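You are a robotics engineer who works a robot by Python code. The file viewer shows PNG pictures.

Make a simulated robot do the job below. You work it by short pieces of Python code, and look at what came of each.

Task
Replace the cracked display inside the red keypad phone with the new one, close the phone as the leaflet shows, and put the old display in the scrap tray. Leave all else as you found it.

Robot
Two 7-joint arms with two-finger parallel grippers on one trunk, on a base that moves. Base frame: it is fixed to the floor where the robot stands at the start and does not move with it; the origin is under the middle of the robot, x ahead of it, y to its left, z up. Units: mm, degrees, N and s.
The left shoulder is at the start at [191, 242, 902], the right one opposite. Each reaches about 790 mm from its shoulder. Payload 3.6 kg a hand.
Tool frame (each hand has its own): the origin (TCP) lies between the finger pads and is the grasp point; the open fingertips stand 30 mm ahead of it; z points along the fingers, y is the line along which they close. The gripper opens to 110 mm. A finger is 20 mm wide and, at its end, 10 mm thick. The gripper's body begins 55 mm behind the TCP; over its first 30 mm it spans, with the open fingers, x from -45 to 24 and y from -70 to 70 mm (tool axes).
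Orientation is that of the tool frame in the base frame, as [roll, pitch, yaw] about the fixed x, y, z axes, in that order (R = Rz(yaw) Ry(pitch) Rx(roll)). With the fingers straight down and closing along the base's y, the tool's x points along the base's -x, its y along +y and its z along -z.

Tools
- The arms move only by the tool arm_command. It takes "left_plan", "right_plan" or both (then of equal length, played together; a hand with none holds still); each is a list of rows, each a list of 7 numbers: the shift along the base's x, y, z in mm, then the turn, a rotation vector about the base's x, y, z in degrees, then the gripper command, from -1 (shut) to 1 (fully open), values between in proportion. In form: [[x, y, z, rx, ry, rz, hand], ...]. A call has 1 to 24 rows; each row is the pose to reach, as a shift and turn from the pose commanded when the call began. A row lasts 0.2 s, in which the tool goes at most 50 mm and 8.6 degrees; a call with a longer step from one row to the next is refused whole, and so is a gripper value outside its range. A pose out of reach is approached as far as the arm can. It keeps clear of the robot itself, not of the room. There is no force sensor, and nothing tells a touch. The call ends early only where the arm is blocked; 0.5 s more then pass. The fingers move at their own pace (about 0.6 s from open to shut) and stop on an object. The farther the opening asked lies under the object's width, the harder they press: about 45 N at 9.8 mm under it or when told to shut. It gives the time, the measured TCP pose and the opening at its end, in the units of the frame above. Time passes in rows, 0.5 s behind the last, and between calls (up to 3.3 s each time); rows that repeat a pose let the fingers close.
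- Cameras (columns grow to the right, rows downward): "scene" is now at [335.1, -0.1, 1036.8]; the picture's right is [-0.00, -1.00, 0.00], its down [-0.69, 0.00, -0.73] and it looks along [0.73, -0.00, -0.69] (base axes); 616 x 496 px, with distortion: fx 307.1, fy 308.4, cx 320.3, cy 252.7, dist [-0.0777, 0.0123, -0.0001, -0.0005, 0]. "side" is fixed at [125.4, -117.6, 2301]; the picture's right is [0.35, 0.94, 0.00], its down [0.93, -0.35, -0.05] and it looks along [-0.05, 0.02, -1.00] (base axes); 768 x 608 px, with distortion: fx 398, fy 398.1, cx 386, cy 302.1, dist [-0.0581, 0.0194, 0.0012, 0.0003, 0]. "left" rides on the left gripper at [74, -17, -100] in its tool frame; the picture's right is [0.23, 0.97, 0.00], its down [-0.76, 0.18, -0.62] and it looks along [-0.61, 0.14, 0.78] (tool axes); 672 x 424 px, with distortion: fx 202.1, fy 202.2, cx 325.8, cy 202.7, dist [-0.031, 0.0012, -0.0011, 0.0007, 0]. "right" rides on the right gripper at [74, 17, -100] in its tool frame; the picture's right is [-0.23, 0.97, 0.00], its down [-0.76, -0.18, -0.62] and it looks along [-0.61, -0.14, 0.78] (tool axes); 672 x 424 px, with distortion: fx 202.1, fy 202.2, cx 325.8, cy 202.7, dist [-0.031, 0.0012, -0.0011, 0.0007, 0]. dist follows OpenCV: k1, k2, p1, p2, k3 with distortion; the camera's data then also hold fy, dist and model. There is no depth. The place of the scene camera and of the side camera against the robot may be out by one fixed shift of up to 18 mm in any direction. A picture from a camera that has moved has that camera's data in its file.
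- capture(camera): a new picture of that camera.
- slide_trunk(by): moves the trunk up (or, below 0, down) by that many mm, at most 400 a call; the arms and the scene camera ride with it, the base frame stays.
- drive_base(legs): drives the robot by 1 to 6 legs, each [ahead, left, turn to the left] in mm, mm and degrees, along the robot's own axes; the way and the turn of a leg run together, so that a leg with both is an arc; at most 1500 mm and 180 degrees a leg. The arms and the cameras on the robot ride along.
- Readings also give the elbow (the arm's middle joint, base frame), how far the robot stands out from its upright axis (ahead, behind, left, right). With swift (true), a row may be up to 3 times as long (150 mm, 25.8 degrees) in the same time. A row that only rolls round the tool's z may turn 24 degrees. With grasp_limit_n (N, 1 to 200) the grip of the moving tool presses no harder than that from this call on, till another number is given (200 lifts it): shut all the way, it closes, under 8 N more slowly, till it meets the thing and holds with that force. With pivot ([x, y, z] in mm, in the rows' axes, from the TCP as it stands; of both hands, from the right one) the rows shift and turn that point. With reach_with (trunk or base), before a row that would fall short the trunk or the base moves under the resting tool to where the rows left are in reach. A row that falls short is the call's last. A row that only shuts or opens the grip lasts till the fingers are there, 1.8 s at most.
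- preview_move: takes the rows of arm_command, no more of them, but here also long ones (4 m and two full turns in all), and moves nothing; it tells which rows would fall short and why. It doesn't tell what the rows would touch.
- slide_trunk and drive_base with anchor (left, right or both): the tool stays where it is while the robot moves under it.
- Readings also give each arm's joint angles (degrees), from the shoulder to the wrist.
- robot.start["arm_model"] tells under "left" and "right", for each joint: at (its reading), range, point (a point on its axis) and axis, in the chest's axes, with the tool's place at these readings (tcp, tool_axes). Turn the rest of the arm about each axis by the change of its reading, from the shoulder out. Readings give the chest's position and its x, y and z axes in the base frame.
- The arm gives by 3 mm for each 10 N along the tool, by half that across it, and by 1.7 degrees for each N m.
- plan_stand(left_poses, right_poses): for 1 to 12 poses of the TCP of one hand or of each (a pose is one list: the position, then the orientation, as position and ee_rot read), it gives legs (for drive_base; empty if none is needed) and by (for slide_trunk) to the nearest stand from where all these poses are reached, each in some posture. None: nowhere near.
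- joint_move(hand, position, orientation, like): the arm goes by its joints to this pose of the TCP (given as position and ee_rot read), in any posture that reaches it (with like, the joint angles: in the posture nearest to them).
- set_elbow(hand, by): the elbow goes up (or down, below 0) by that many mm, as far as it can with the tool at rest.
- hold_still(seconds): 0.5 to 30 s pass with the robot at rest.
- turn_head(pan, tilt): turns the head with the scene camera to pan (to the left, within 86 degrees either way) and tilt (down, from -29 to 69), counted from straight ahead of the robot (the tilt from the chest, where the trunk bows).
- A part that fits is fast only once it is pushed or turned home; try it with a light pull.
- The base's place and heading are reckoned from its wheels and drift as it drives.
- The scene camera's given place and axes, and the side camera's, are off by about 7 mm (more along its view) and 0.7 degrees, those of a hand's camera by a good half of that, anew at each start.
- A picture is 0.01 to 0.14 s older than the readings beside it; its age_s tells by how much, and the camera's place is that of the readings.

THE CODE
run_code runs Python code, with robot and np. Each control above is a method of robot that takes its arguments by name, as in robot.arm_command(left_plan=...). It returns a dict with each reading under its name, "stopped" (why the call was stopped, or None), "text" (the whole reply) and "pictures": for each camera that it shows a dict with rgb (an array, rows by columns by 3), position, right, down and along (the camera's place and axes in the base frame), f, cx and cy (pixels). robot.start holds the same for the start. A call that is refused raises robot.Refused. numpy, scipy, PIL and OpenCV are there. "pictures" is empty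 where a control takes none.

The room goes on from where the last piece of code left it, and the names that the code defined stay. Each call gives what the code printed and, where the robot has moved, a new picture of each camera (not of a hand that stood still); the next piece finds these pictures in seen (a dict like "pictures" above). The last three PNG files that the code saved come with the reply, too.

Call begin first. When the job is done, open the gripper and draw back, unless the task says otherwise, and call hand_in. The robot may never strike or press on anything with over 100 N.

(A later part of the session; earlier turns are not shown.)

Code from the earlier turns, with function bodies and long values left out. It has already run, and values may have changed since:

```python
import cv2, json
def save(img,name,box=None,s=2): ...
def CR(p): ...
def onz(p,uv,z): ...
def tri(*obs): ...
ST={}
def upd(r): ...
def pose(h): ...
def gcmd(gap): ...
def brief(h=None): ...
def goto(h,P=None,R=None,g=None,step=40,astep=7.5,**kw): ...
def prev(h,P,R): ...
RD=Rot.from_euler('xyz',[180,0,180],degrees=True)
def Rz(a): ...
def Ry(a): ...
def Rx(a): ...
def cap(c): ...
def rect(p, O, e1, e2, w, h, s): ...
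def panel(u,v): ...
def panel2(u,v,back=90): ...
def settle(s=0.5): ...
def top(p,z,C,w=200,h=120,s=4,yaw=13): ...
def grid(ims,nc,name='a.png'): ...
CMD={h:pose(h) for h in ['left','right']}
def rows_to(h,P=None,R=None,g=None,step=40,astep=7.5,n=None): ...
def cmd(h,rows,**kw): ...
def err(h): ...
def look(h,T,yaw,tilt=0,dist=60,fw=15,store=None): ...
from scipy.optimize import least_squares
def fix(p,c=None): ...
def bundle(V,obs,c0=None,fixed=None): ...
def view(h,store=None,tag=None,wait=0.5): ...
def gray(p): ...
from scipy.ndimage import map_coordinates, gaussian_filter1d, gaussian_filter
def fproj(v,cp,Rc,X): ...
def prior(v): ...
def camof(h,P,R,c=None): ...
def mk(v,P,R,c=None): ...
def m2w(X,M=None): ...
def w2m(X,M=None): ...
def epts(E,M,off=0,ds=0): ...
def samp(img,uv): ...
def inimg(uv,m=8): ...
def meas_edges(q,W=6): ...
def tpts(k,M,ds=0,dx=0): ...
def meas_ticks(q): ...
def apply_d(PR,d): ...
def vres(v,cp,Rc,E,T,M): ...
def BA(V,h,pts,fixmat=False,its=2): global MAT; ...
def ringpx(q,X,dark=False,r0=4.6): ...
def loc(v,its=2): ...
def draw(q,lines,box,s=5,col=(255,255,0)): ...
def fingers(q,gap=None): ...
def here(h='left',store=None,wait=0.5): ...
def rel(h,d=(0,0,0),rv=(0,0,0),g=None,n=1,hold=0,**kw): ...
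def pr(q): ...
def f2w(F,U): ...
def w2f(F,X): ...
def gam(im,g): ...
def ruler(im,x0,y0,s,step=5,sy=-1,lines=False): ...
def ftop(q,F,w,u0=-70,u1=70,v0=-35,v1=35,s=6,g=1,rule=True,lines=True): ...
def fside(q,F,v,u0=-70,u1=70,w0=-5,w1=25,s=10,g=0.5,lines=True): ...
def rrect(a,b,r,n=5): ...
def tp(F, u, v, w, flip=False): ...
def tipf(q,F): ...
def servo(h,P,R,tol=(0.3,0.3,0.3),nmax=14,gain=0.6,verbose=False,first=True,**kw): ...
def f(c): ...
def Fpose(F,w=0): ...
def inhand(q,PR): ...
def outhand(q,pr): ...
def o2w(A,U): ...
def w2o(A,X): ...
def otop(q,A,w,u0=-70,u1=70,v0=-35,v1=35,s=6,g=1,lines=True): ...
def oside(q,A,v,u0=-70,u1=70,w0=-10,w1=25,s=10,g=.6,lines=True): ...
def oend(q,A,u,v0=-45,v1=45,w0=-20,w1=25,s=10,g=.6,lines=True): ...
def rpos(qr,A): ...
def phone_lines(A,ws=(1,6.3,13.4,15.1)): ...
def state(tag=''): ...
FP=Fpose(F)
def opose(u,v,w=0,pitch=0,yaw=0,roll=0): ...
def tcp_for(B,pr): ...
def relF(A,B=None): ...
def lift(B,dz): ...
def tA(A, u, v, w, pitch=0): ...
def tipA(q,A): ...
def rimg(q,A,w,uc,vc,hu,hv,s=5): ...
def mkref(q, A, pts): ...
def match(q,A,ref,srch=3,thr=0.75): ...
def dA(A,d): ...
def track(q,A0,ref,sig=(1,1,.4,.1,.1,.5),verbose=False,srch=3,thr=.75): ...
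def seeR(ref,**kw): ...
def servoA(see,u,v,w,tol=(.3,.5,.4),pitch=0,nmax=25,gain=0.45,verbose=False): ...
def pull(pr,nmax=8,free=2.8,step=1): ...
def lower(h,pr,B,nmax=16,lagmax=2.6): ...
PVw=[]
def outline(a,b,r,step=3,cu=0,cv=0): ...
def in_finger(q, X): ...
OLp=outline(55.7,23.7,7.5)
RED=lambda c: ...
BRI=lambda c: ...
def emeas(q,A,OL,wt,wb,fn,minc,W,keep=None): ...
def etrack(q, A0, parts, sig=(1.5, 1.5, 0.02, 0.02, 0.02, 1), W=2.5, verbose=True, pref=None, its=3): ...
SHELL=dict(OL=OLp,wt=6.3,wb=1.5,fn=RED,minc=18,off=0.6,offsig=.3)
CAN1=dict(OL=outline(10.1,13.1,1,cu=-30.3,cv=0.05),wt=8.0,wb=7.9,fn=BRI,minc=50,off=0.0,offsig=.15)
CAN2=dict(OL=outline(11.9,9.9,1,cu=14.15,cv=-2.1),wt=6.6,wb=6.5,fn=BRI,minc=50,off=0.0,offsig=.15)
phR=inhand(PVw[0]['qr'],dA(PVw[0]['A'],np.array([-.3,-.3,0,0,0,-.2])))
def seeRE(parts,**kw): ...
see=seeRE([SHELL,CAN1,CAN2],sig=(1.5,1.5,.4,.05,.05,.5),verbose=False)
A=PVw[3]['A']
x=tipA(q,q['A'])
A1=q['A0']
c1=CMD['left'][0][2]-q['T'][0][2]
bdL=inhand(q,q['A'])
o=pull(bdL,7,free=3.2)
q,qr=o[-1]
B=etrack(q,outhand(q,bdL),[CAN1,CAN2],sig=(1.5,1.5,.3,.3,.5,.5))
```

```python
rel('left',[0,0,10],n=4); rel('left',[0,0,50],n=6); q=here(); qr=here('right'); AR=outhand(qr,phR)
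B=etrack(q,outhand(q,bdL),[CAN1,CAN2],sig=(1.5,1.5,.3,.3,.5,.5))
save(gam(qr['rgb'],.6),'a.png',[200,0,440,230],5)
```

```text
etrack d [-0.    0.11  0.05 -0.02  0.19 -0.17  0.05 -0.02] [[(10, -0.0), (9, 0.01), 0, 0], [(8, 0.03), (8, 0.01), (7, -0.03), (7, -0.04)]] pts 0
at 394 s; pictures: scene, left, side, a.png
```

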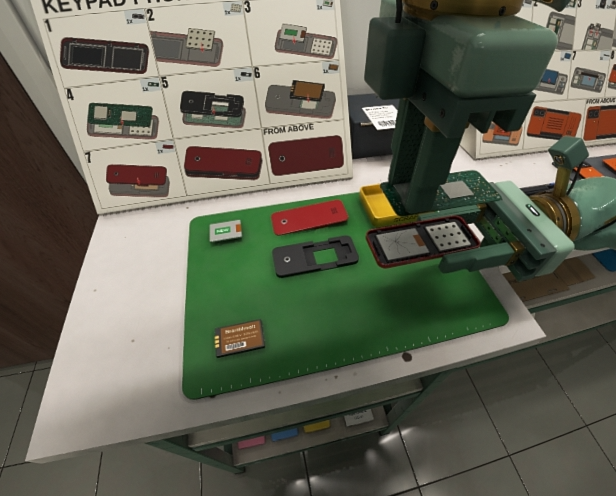

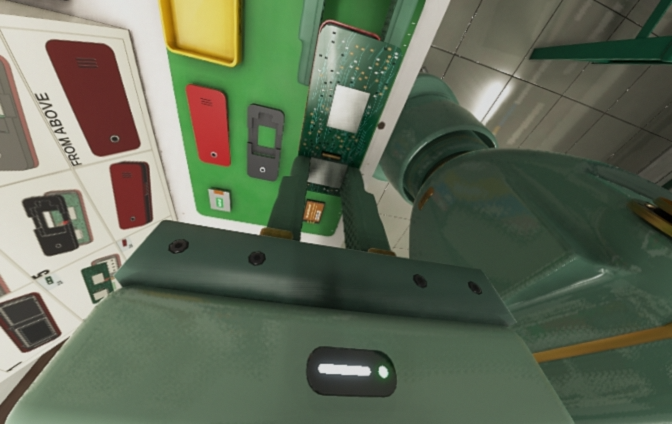

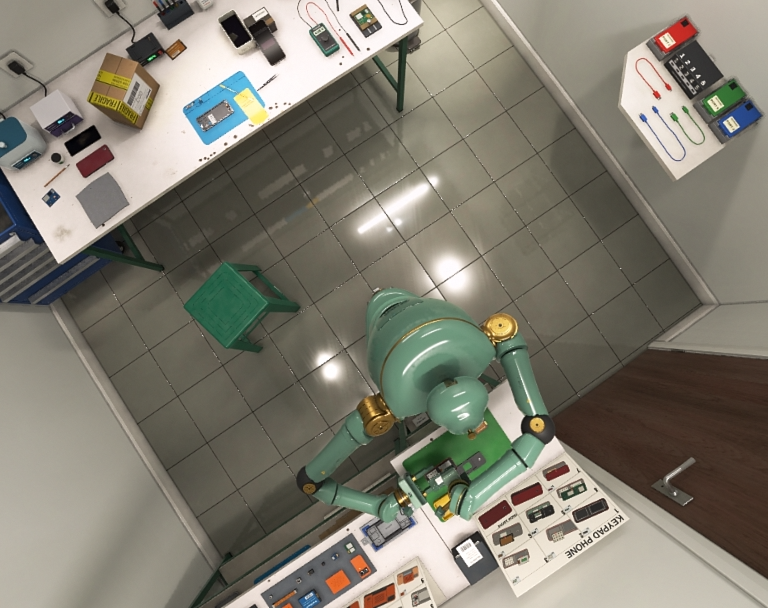

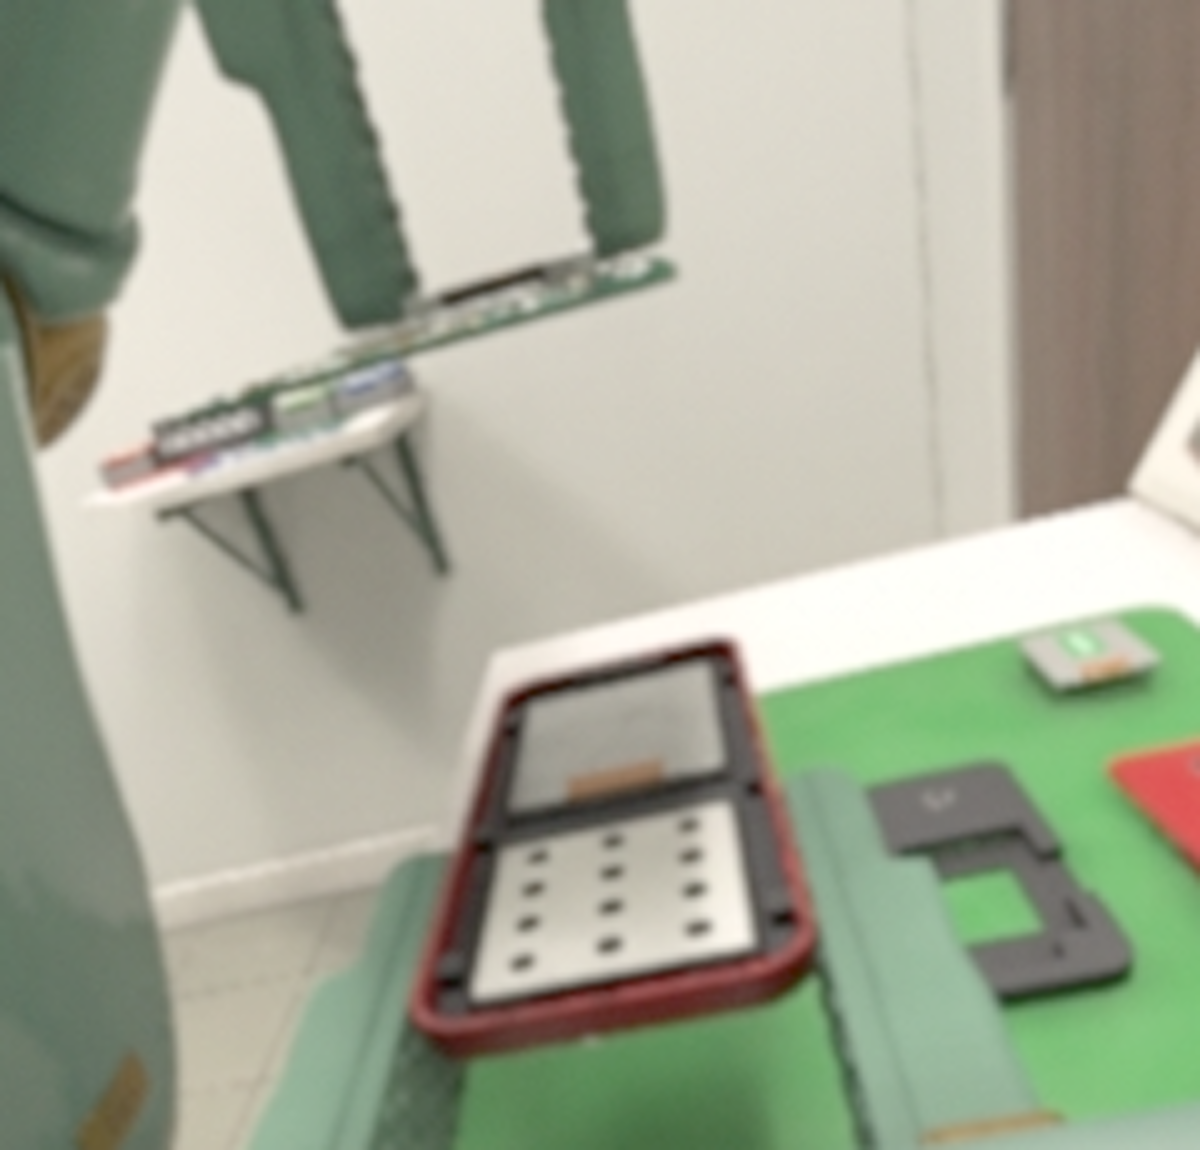

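```python
bdL=inhand(q,B)
Bd=opose(-133,55,-5.3)
goto('left',*tcp_for(lift(Bd,150),bdL),step=20)
goto('left',*tcp_for(lift(Bd,20),bdL),step=20)
q=servo('left',*tcp_for(lift(Bd,6),bdL),tol=1.0)
q=lower('left',bdL,Bd); Bd=outhand(q,bdL); qb1=q
rel('left',g=gcmd(36)); rel('left',[0,0,35],n=3); q=here(); print(relF(Bd)); Bd=etrack(q,Bd,[CAN1,CAN2],sig=(1.5,1.5,.3,.05,.05,1)); print(relF(Bd))
rel('left',[0,0,110],n=3)
qr=here('right'); A=outhand(qr,phR)
DV=[]
for u,v,w in [(-80,0,15),(-55,40,20),(-55,-30,20),(-10,0,20)]:
    goto('left',*tA(A,u,v,w),g=gcmd(100)); q=seeRE([SHELL])(); DV.append(q); print(tipA(q,q['A']),q['n'],q['sd'][:3],relF(q['A']))
grid([otop(q,q['A'],5,-62,62,-30,30,s=7,g=.6) for q in DV],2,'b.png')
```

```text
servo 1 left over [ 0.2  -0.74 -0.14] [-0.14 -0.14 -0.09] (67, 14) cmd-true [-0.89  0.88 -0.32]
   [ 0.11  0.01  2.64 -0.09  0.16  0.08] lag 0.64
   [-0.85  0.56  1.31 -0.11  0.19  0.09] lag 0.32
   [ 0.02 -0.03  0.69 -0.11  0.15  0.1 ] lag 0.68
   [-0.03  0.    0.69 -0.13  0.14  0.1 ] lag 1.67
   [0.1  0.2  0.56 0.01 0.08 0.1 ] lag 2.52
   [0.11 0.12 0.52 0.04 0.05 0.12] lag 3.45
[-132.89   55.12   -4.78    0.04    0.05    0.12]
   etrack d [ 0.02  0.   -0.15 -0.   -0.    0.19  0.04 -0.  ] [[(12, 0.03), (12, -0.09), (6, 0.04), (6, 0.06)], [(8, -0.04), (8, 0.02), (7, 0.04), (7, -0.02)]] pts 0
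[-132.86   55.13   -4.93    0.04    0.04    0.31]
   etrack d [-0.52  0.07 -0.    0.    0.    0.04  0.54] [[0, (16, -0.01), (19, 0.0), (24, -0.01)]] pts 0
[-78.36   2.25  13.94  -0.12   0.16   0.31] (117, 15) [0.22 0.16 0.14] [78.75 -0.34 89.08 -0.06 -0.06  0.2 ]
   etrack d [ 0.14 -0.1   0.    0.   -0.    0.06  0.6 ] [[0, (14, -0.0), 0, (31, -0.01)]] pts 0
[-54.59  40.16  20.24  -0.09   0.22   0.27] (47, 5) [0.29 0.31 0.23] [79.38 -0.37 89.2  -0.1  -0.03  0.22]
   etrack d [-0.27  0.01 -0.   -0.   -0.    0.08  0.48] [[0, (16, 0.02), (25, -0.0), (28, -0.01)]] pts 0
[-55.71 -32.03  20.67  -0.08   0.18   0.32] (91, 16) [0.22 0.16 0.2 ] [78.91 -0.37 89.21 -0.11 -0.06  0.18]
   etrack d [-0.69  0.12  0.   -0.   -0.    0.01  0.64] [[0, (16, 0.02), (32, 0.02), (32, -0.01)]] pts 0
[-10.49  -0.34  21.75  -0.14   0.14   0.29] (67, 8) [0.28 0.23 0.2 ] [78.61 -0.28 89.05 -0.06 -0.04  0.2 ]
at 416 s; pictures: scene, left, side, b.png
```

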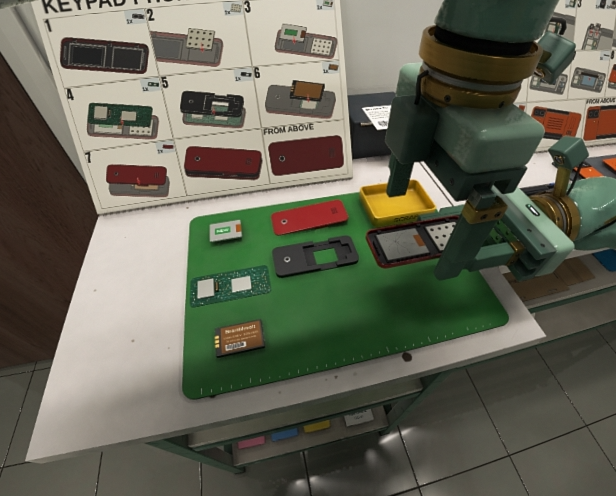

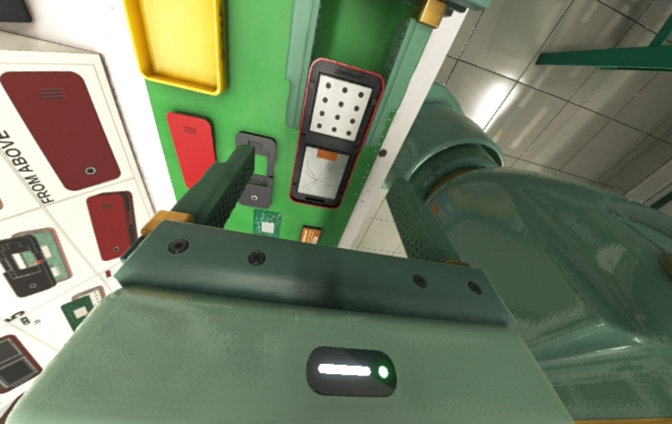

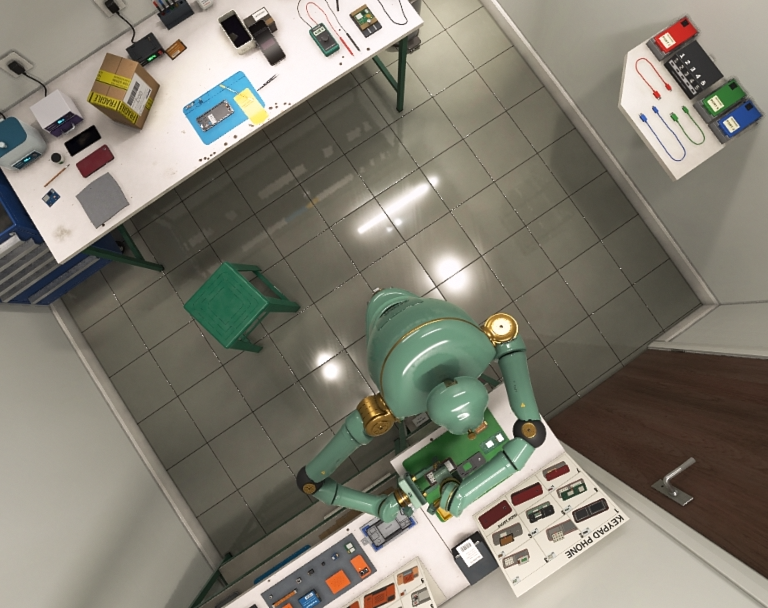

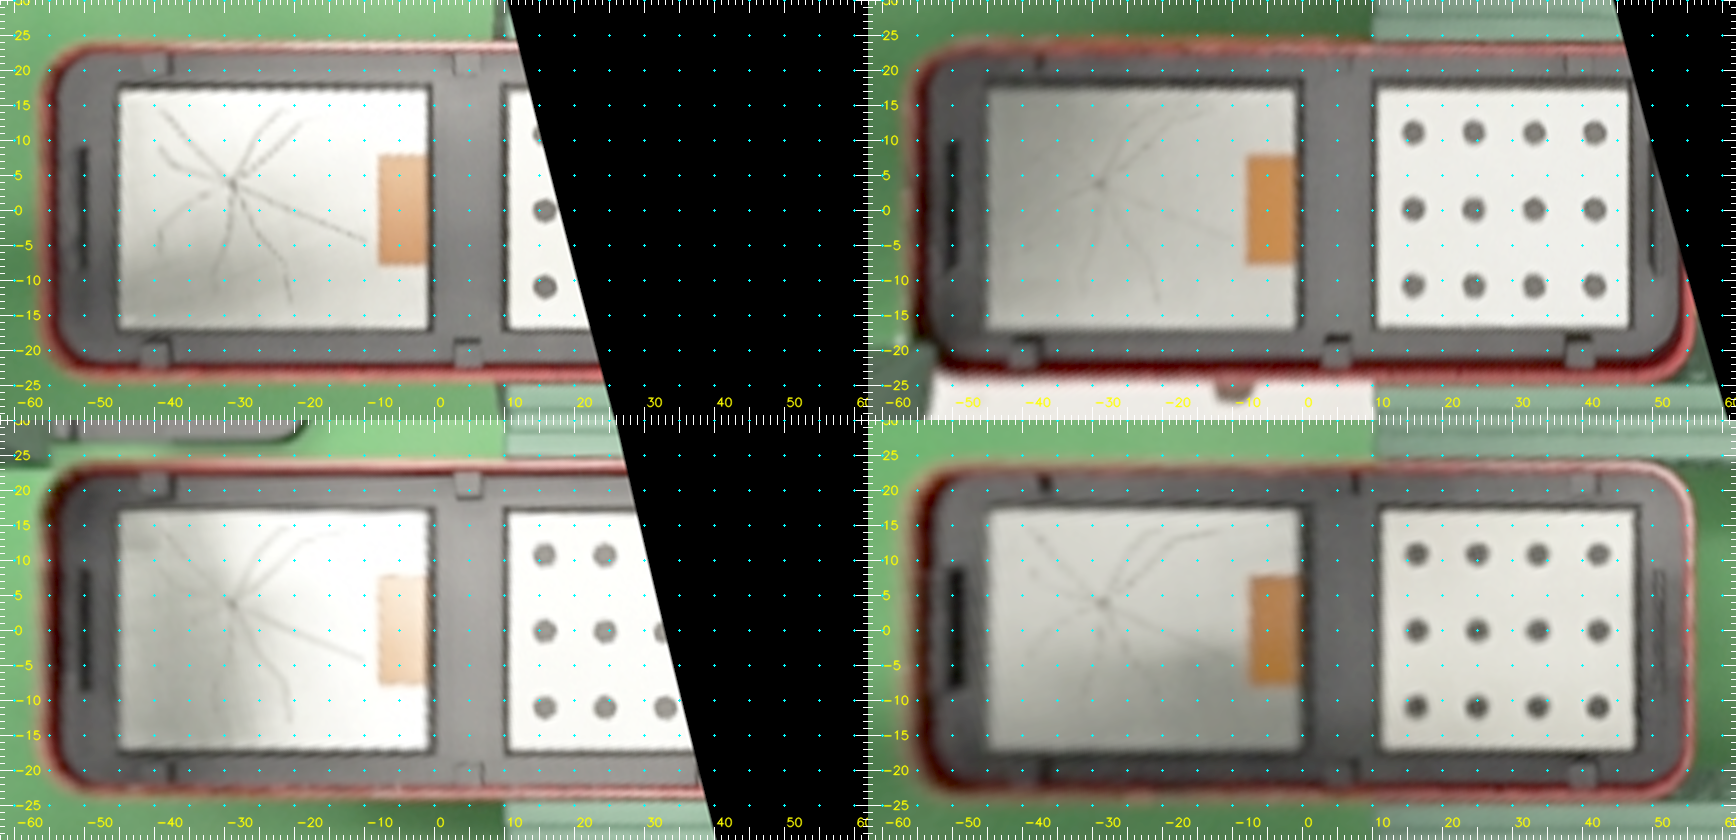

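```python
A=DV[0]['A']
goto('left',*tA(A,-90,0,25),g=1.0)
DC=[]
for u,v,w in [(-88,0,-52),(-88,55,-52),(-88,-40,-52)]:
    goto('left',*tA(A,u,v,w),step=20); q=seeRE(None or [SHELL],verbose=True)(); DC.append(q); print(tipA(q,q['A']),q['n'],q['sd'][:3],relF(q['A']))
grid([otop(q,q['A'],5,-62,20,-30,30,s=10,g=.55,lines=False) for q in DC],2,'b.png')
```

```text
etrack d [-0.28  0.11 -0.    0.    0.    0.15  0.32] [[0, (16, 0.01), (14, -0.01), (18, -0.01)]] pts 0
[-87.7   -0.55 -50.09  -0.15   0.21   0.24] (47, 5) [0.25 0.25 0.17] [79.01 -0.21 89.11 -0.1  -0.06  0.28]
   etrack d [ 0.16  0.12 -0.   -0.    0.    0.36  0.59] [[0, (16, 0.04), 0, (21, -0.01)]] pts 0
[-88.11  54.05 -51.73  -0.11   0.23   0.03] (31, 4) [0.26 0.31 0.19] [79.42 -0.04 89.23 -0.15 -0.06  0.49]
   etrack d [-0.43 -0.1  -0.    0.   -0.   -0.03  0.32] [[0, (16, 0.02), (11, -0.0), (14, -0.01)]] pts 0
[-87.37 -40.51 -51.39  -0.14   0.16   0.33] (58, 15) [0.15 0.09 0.17] [78.83 -0.4  89.11 -0.1  -0.05  0.13]
at 423 s; pictures: scene, left, side, b.png
```

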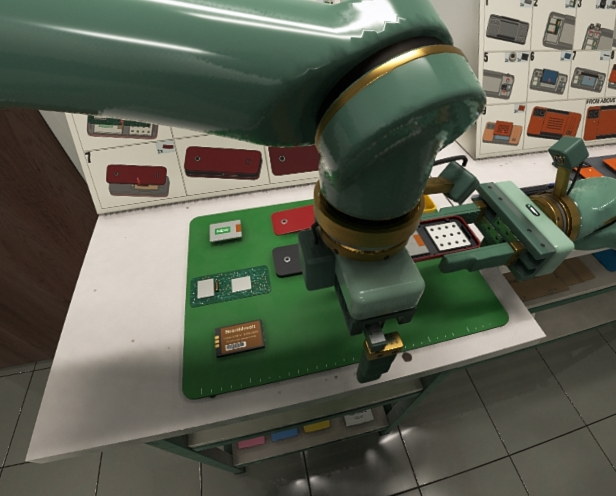

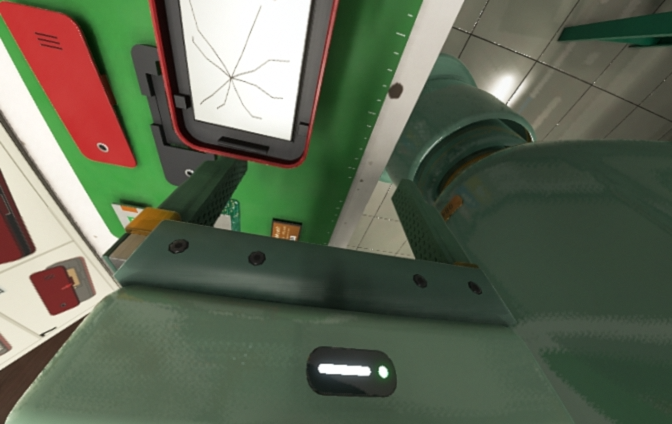

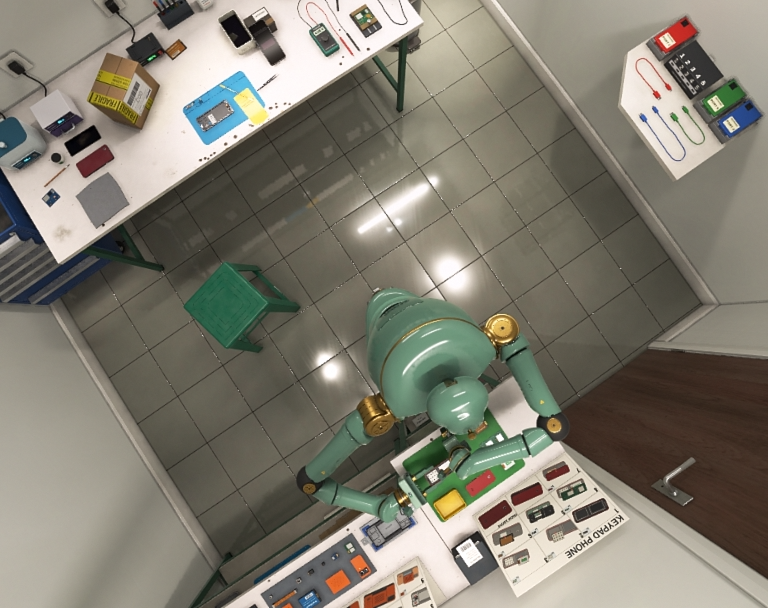

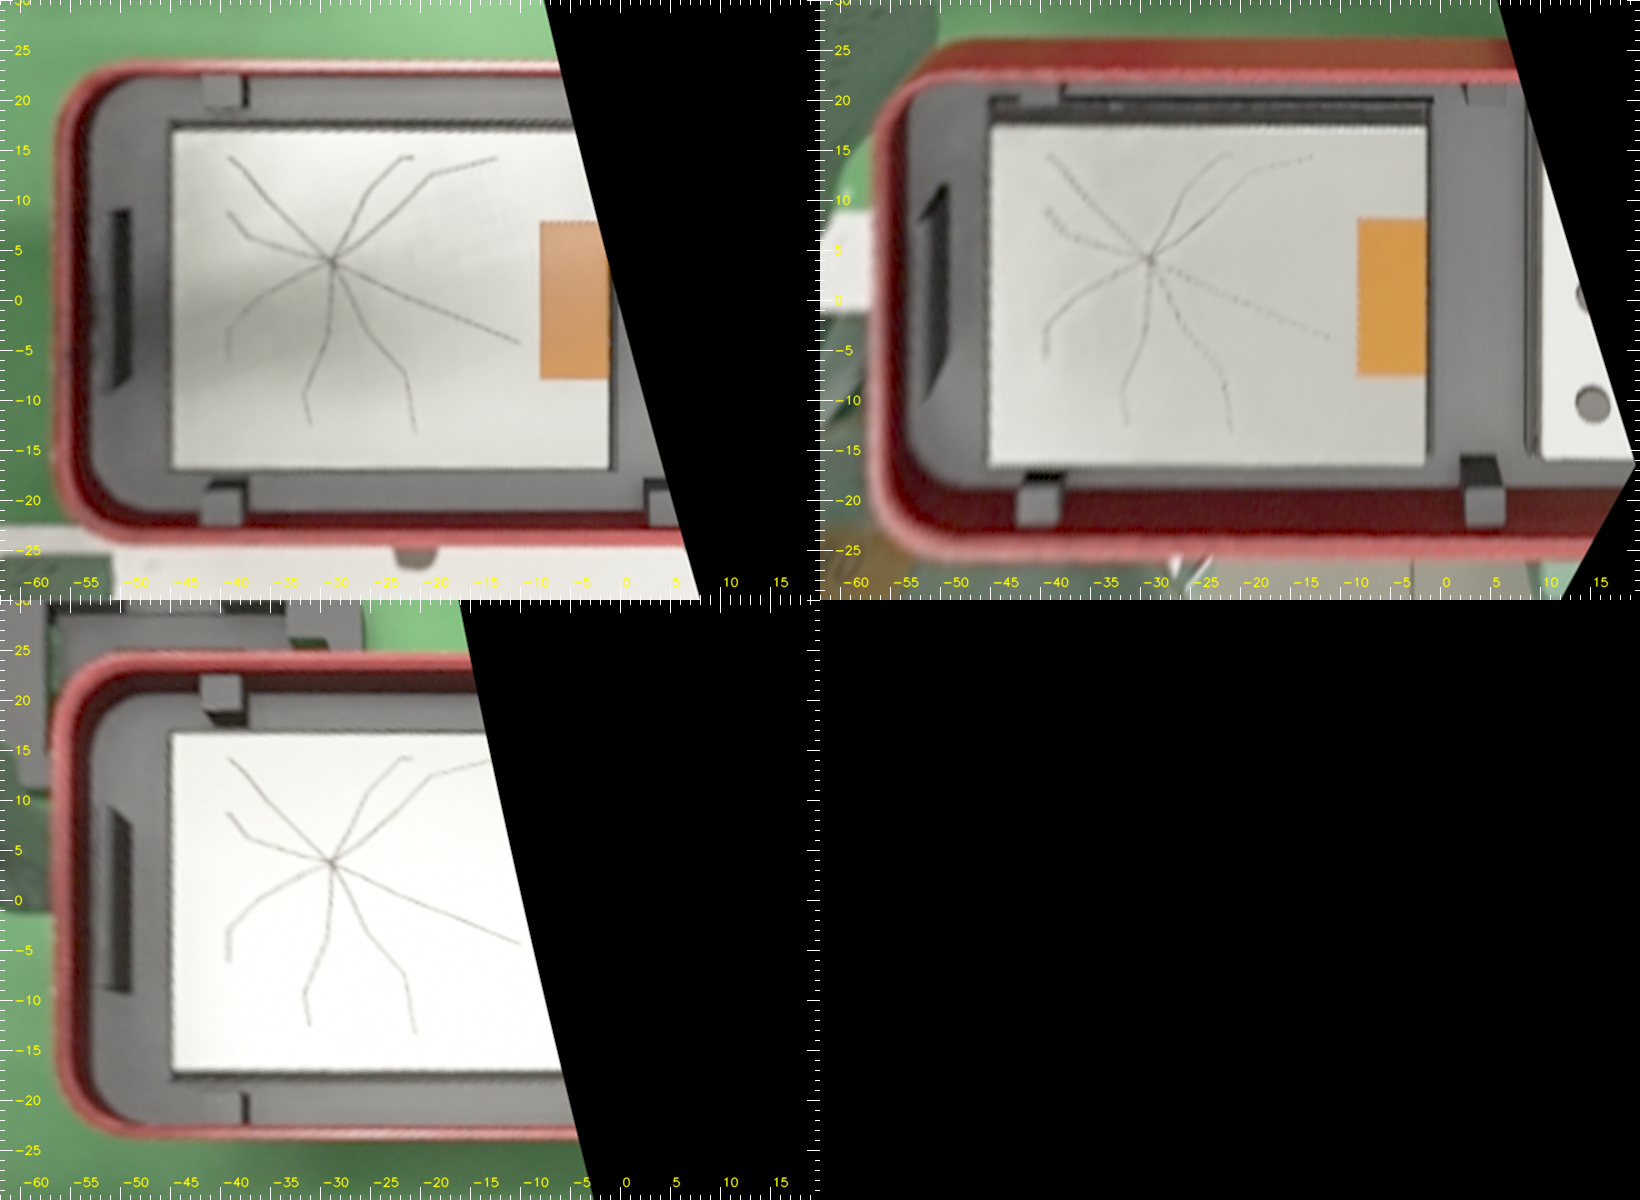

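```python
def triA(obs,w0=5,u0=-62,v1=30,s=10):
    # obs: (q,(px,py)) in the straightened pictures
    Aq=np.zeros((3,3));b=np.zeros(3)
    for q,(px,py) in obs:
        c=w2o(q['A'],q['position']); x=np.array([u0+px/s,v1-py/s,w0]); d=(x-c)/np.linalg.norm(x-c); M=np.eye(3)-np.outer(d,d); Aq+=M;b+=M@c
    return np.linalg.solve(Aq,b)
for q in DC: print('cam',w2o(q['A'],q['position']))
print('crack',triA([(DC[0],(332,262)),(DC[1],(330,259)),(DC[2],(332,262))]))
print('slot',triA([(DC[0],(131,208)),(DC[1],(129,184)),(DC[2],(131,227))]))
print('boss top',triA([(DC[0],(242,490)),(DC[1],(242,485)),(DC[2],(242,494))]))
goto('left',*tA(A,-88,0,-52),step=20); goto('left',*tA(A,-90,0,30),step=20)
for u,v,w in [(-45,50,12),(-45,-42,12)]:
    goto('left',*tA(A,u,v,w),step=20); q=seeRE([SHELL],verbose=True)(); DC.append(q)
goto('left',*tA(A,-100,0,60))
refK=mkref(DV[3],DV[3]['A'],[(u,v,5,4) for u in(16.3,25,33.6) for v in(-11,0,11)])
ims=[otop(q,q['A'],5,-62,30,-30,30,s=9,g=.55,lines=False) for q in DC[3:]]
grid(ims,2,'a.png')
for q in DC[3:]+DV[1:]: print(w2o(q['A'],q['position']),np.mean([m[2] for m in match(q,q['A'],refK)],0))
```

```text
cam [-13.76  17.    78.38]
cam [-14.06  71.23  76.72]
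cam [-13.56 -22.88  77.13]
crack [-28.92   3.84   4.76]
slot [-50.65   8.79   1.53]
boss top [-38.03 -19.36   4.3 ]
   etrack d [-0.42 -0.18 -0.    0.   -0.    0.1   0.42] [[(16, -0.02), (11, 0.0), 0, (27, 0.01)]] pts 0
   etrack d [-0.17  0.04 -0.    0.    0.   -0.05  0.5 ] [[0, (13, -0.0), (22, -0.02), (31, 0.01)]] pts 0
[ 29.13  66.82 142.25] [-0.21  0.47  0.  ]
[ 29.12 -26.18 142.6 ] [-0.59 -0.16  0.  ]
[ 19.37  57.63 148.7 ] [-0.49  0.22  0.  ]
[ 18.14 -14.53 149.19] [-0.59 -0.1   0.  ]
[ 63.27  17.24 150.31] [0. 0. 0.]
at 430 s; pictures: scene, left, side, a.png
```

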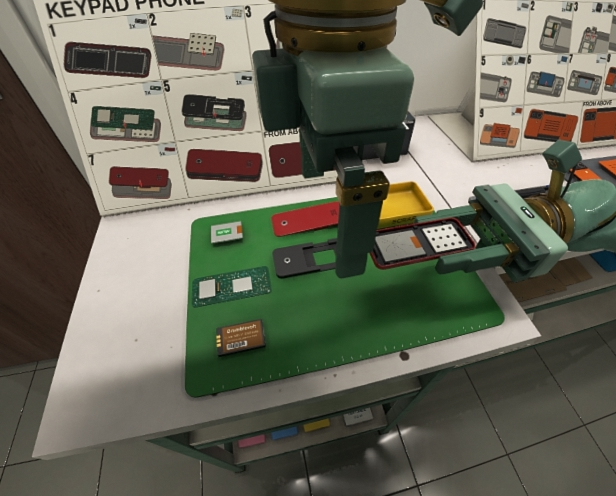

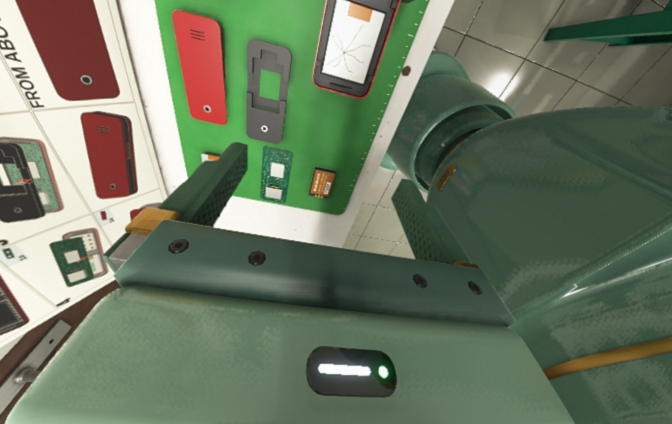

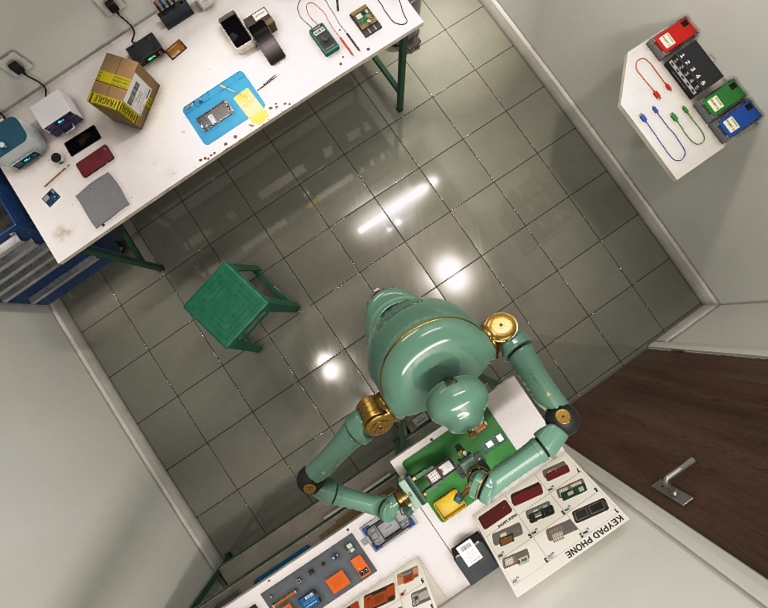

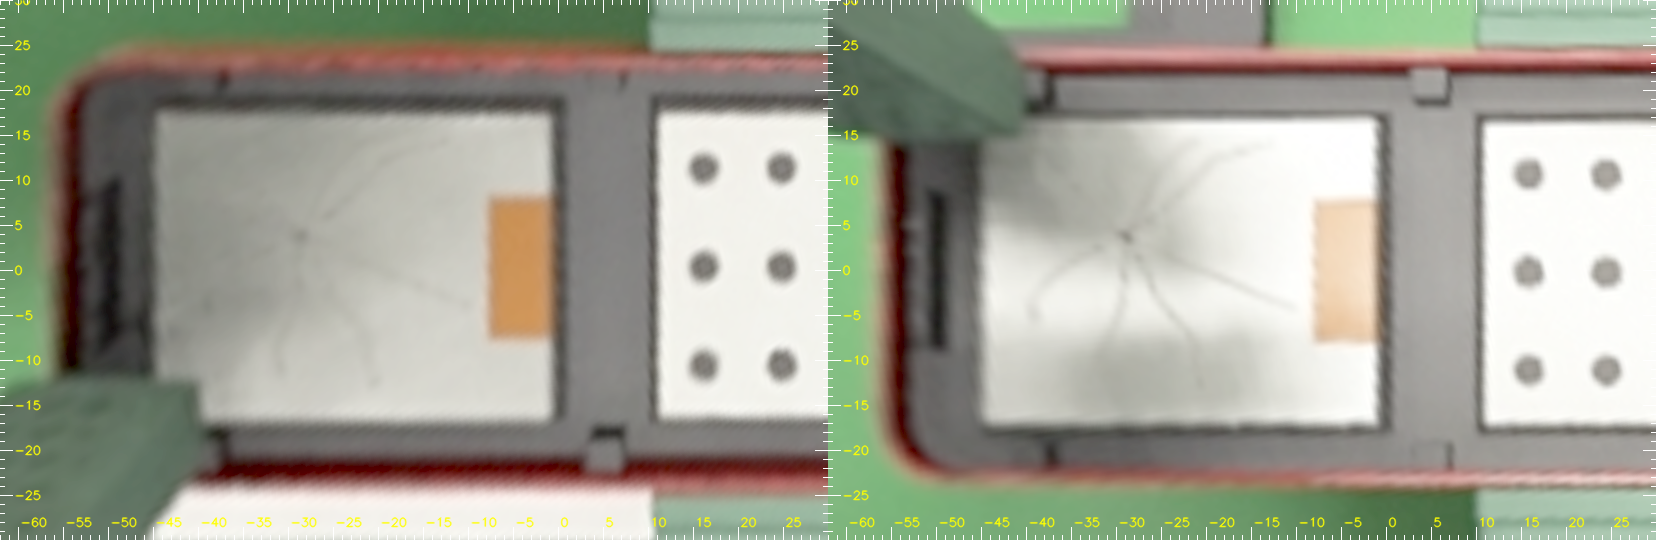

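```python
ND=opose(-142+23,150,0)   # rough: display frame = phone frame of its seat
NV=[]
goto('left',*tA(FP,-150,130,150))
for u,v,w,pt in [(-180,150,35,0),(-165,95,25,0),(-160,140,30,35)]:
    goto('left',*tA(FP,u,v,w,pt)); q=here('left',NV); print(tipA(q,FP),q['n'],q['sd'][:3],w2o(FP,q['position']))
grid([otop(q,FP,8,-180,-100,120,180,s=7,g=.7,lines=False) for q in NV],3,'a.png')
save(gam(NV[-1]['rgb'],.7),'b.png',[250,60,420,200],6)
```

```text
[-179.76  148.54   35.45   -0.29    0.09    0.43] (71, 12) [0.13 0.19 0.24] [-106.14  166.66  164.02]
[-164.45   94.76   23.6    -0.13    0.18   -0.04] (67, 15) [0.17 0.17 0.14] [-90.49 111.9  152.11]
[-159.81  139.66   31.24   -0.14   35.08    0.49] (64, 7) [0.12 0.25 0.16] [-25.78 157.73  94.37]
at 436 s; pictures: scene, left, side, a.png, b.png
```

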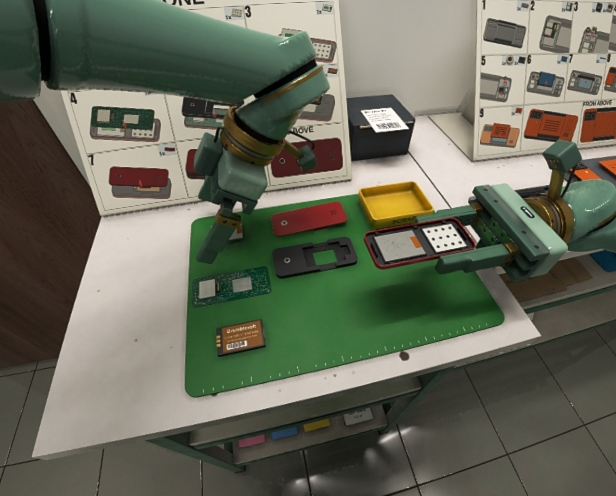

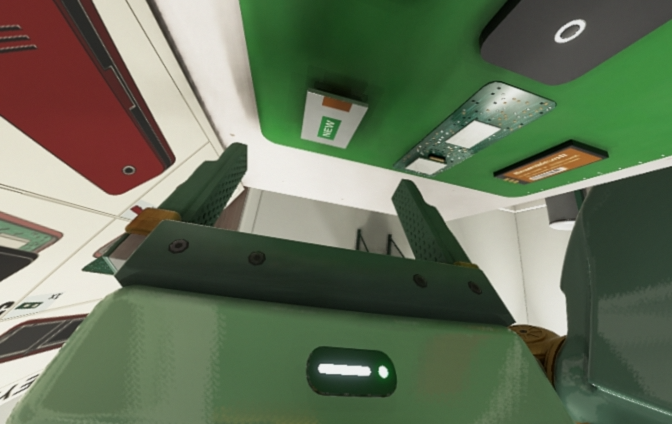

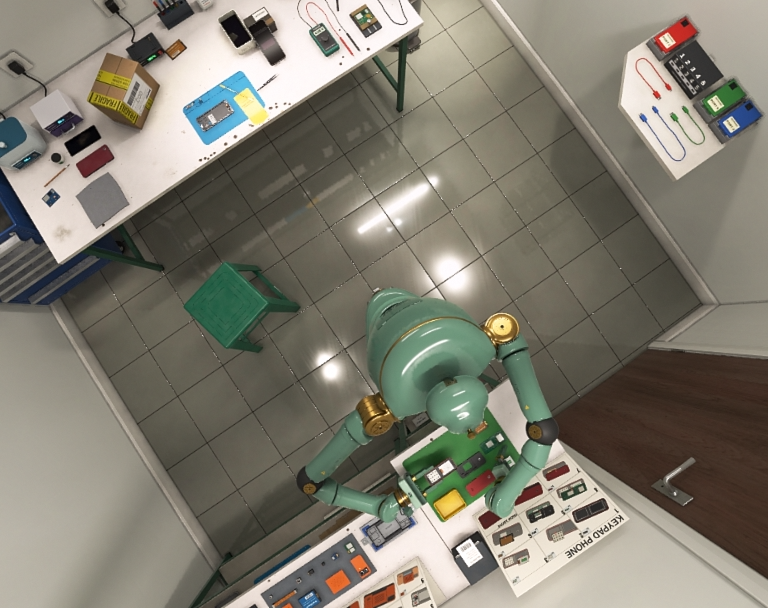

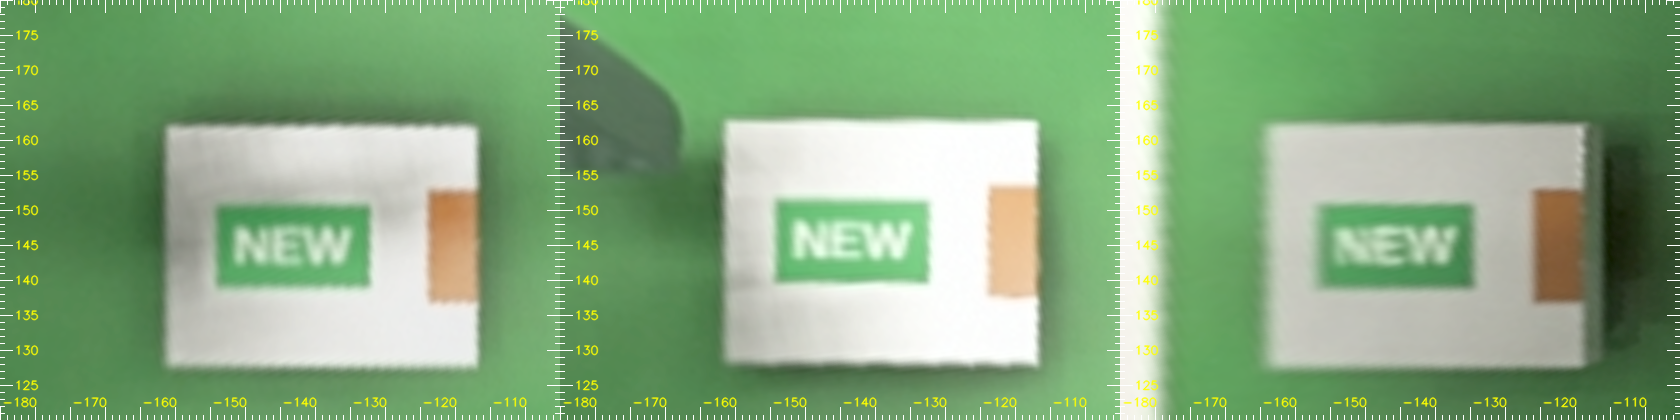

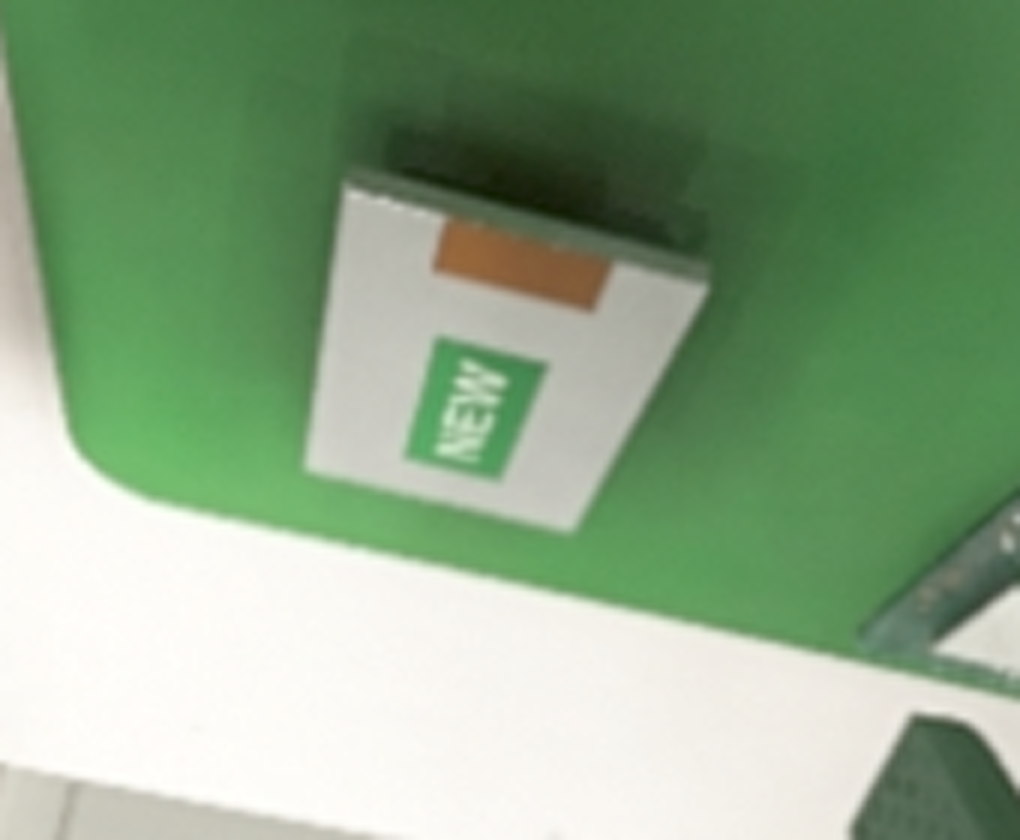

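```python
goto('left',*tA(FP,-150,130,150))
qr=here('right'); A=outhand(qr,phR)
GB=85.
def tB(A,u,v,w,phi=-10,yaw=0,roll=0,G=None):
    G=GB if G is None else G
    R=A[1]*Rx(roll)*Rz(yaw)*Ry(phi)*Rz(90)*RD
    return o2w(A,[u,v,w])-R.apply([0,-G/2,30]),R
def tipB(q,A):
    P,R=q['T']; return np.r_[w2o(A,P+R.apply([0,-q['gap']/2,30])),(A[1].inv()*R*(Rz(90)*RD).inv()).as_rotvec(degrees=True)]
goto('left',*tA(A,-90,20,70),g=gcmd(GB))
prev('left',*tB(A,0.5,0,50))
goto('left',*tB(A,0.5,0,50)); goto('left',*tB(A,0.5,0,18),step=15); brief('left')
q=seeRE([SHELL])(); print(tipB(q,q['A']),q['n'],q['sd'],w2o(q['A'],q['position']))
grid([otop(q,q['A'],4.6,-62,62,-30,30,s=10,g=.6,lines=False)],1)
```

```text
every row is in reach
left [645.5, -83.3, 933.8] [-170.0, -0.1, -165.6] gap 84.8 J [131.5, -3.2, -93.5, 90.3, -95.0, 90.1, -112.8] elb [555.9, 226.4, 1134.0] t 444.0
   etrack d [-0.62  0.06  0.    0.    0.    0.12  0.62] [[(16, -0.01), (16, 0.05), (17, -0.03), 0]] pts 0
[ 0.19 -0.99 18.75  0.13 -9.91  0.13] (101, 29) [0.17 0.15 0.14 0.04 0.07 0.02] [-46.9  -74.9  141.06]
at 445 s; pictures: scene, left, side, a.png
```

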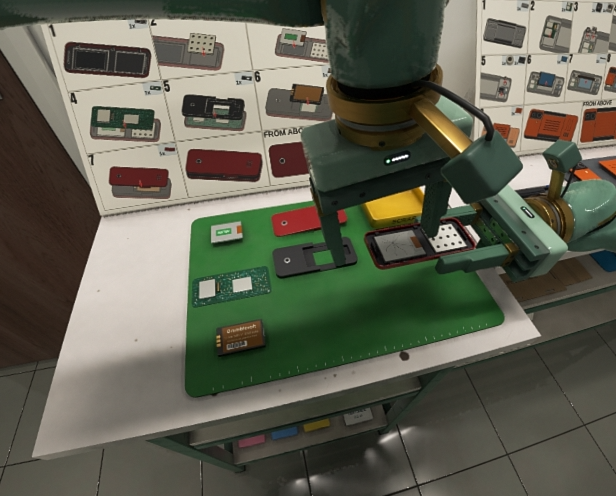

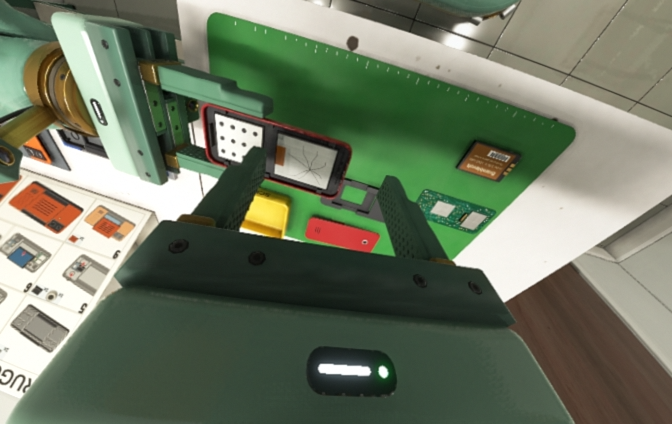

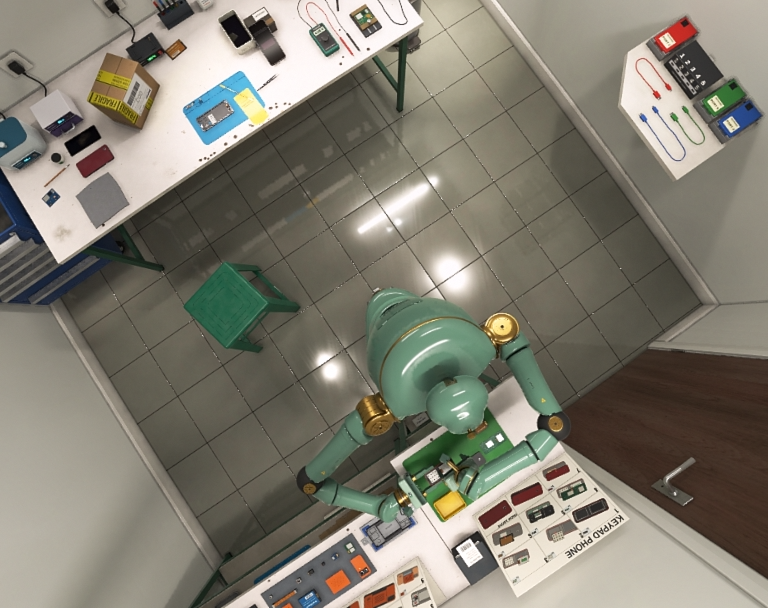

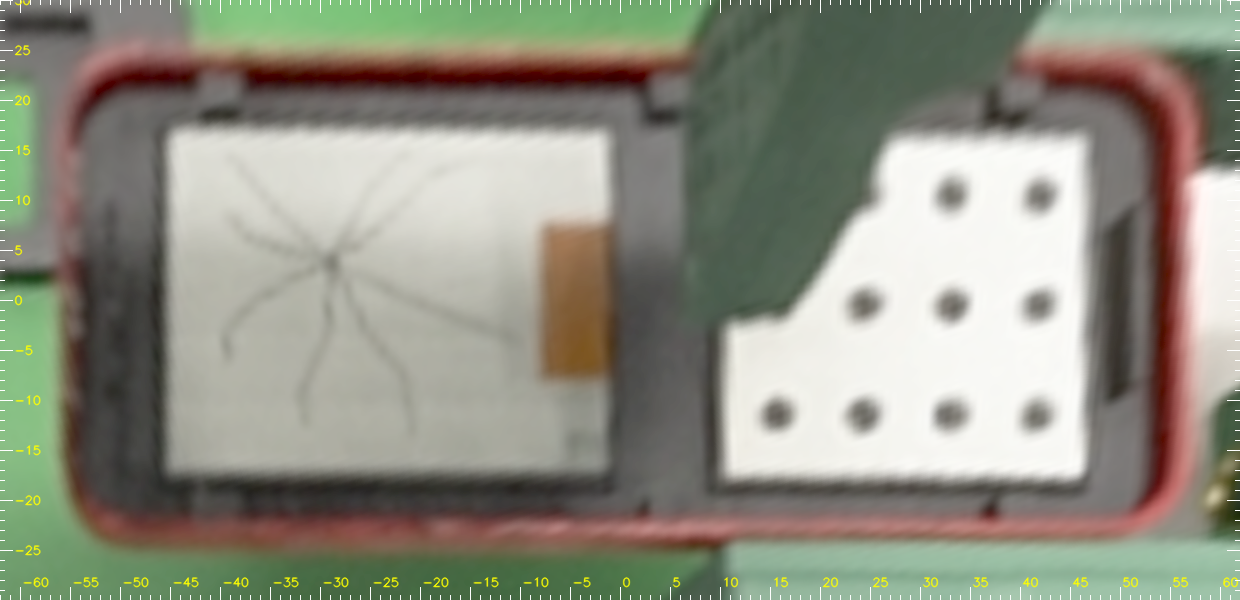

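```python
phR=inhand(q['qr'],dA(q['A'],np.array([.15,0,0,0,0,0])))
DISP=dict(OL=outline(22,17,1,cu=-23,cv=0),wt=4.65,wb=4.6,fn=BRI,minc=50,off=0.1,offsig=.2)
see=seeRE([SHELL],sig=(1,1,.02,.02,.02,.3),verbose=False)
def servoB(u,v,w,tol,nmax=20,gain=.45):
    tol=np.ones(3)*tol
    for i in range(nmax+1):
        q=see(); x=tipB(q,q['A']); e=np.array([u,v,w])-x[:3]
        if (abs(e)<tol).all() or i==nmax: break
        assert abs(e).max()<30
        rel('left',q['A'][1].apply(e*(0.9 if abs(e).max()>1.6 else gain)),n=int(np.ceil(abs(e).max()/5)))
    print('servoB',i,x); return q
q=servoB(0.6,0,6.3,(.4,.7,.6)); A1=q['A']; c1=CMD['left'][0][2]-q['T'][0][2]
for k in range(7):
    x=tipB(q,q['A']); rel('left',q['A'][1].apply([(0.6-x[0])*.3,0,-.8])); q=see(); x=tipB(q,q['A'])
    hz=relF(q['A'],A1)[2]; lag=q['T'][0][2]-CMD['left'][0][2]+c1
    print(x,'holder',relF(q['A'],A1)[:3],'lag',round(lag,2))
    if hz<-0.45 or x[2]<2.2: break
grid([otop(q,q['A'],4.6,-62,62,-30,30,s=10,g=.6,lines=False)],1); save(gam(q['qr']['rgb'],.7),'b.png',[270,105,380,220],8)
```

```text
servoB 12 [ 0.23 -0.    5.92  0.08 -9.83  0.13]
[ 0.24 -0.35  5.25  0.02 -9.81  0.14] holder [-0.    0.05  0.02] lag 0.15
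[ 0.23 -0.3   5.25  0.04 -9.81  0.18] holder [-0.02  0.04  0.07] lag 1.0
[ 1.25 -0.92  4.71  0.02 -9.85 -0.01] holder [-0.13  0.01  0.04] lag 1.22
[ 1.42 -0.72  3.61  0.05 -9.84 -0.03] holder [-0.1   0.05 -0.01] lag 0.86
[ 0.44 -0.85  2.3   0.05 -9.86  0.08] holder [-0.07  0.05  0.01] lag 0.31
[ 0.58 -0.83  1.97  0.08 -9.79  0.11] holder [-0.    0.06 -0.23] lag 0.47
at 462 s; pictures: scene, right, left, side, a.png, b.png
```

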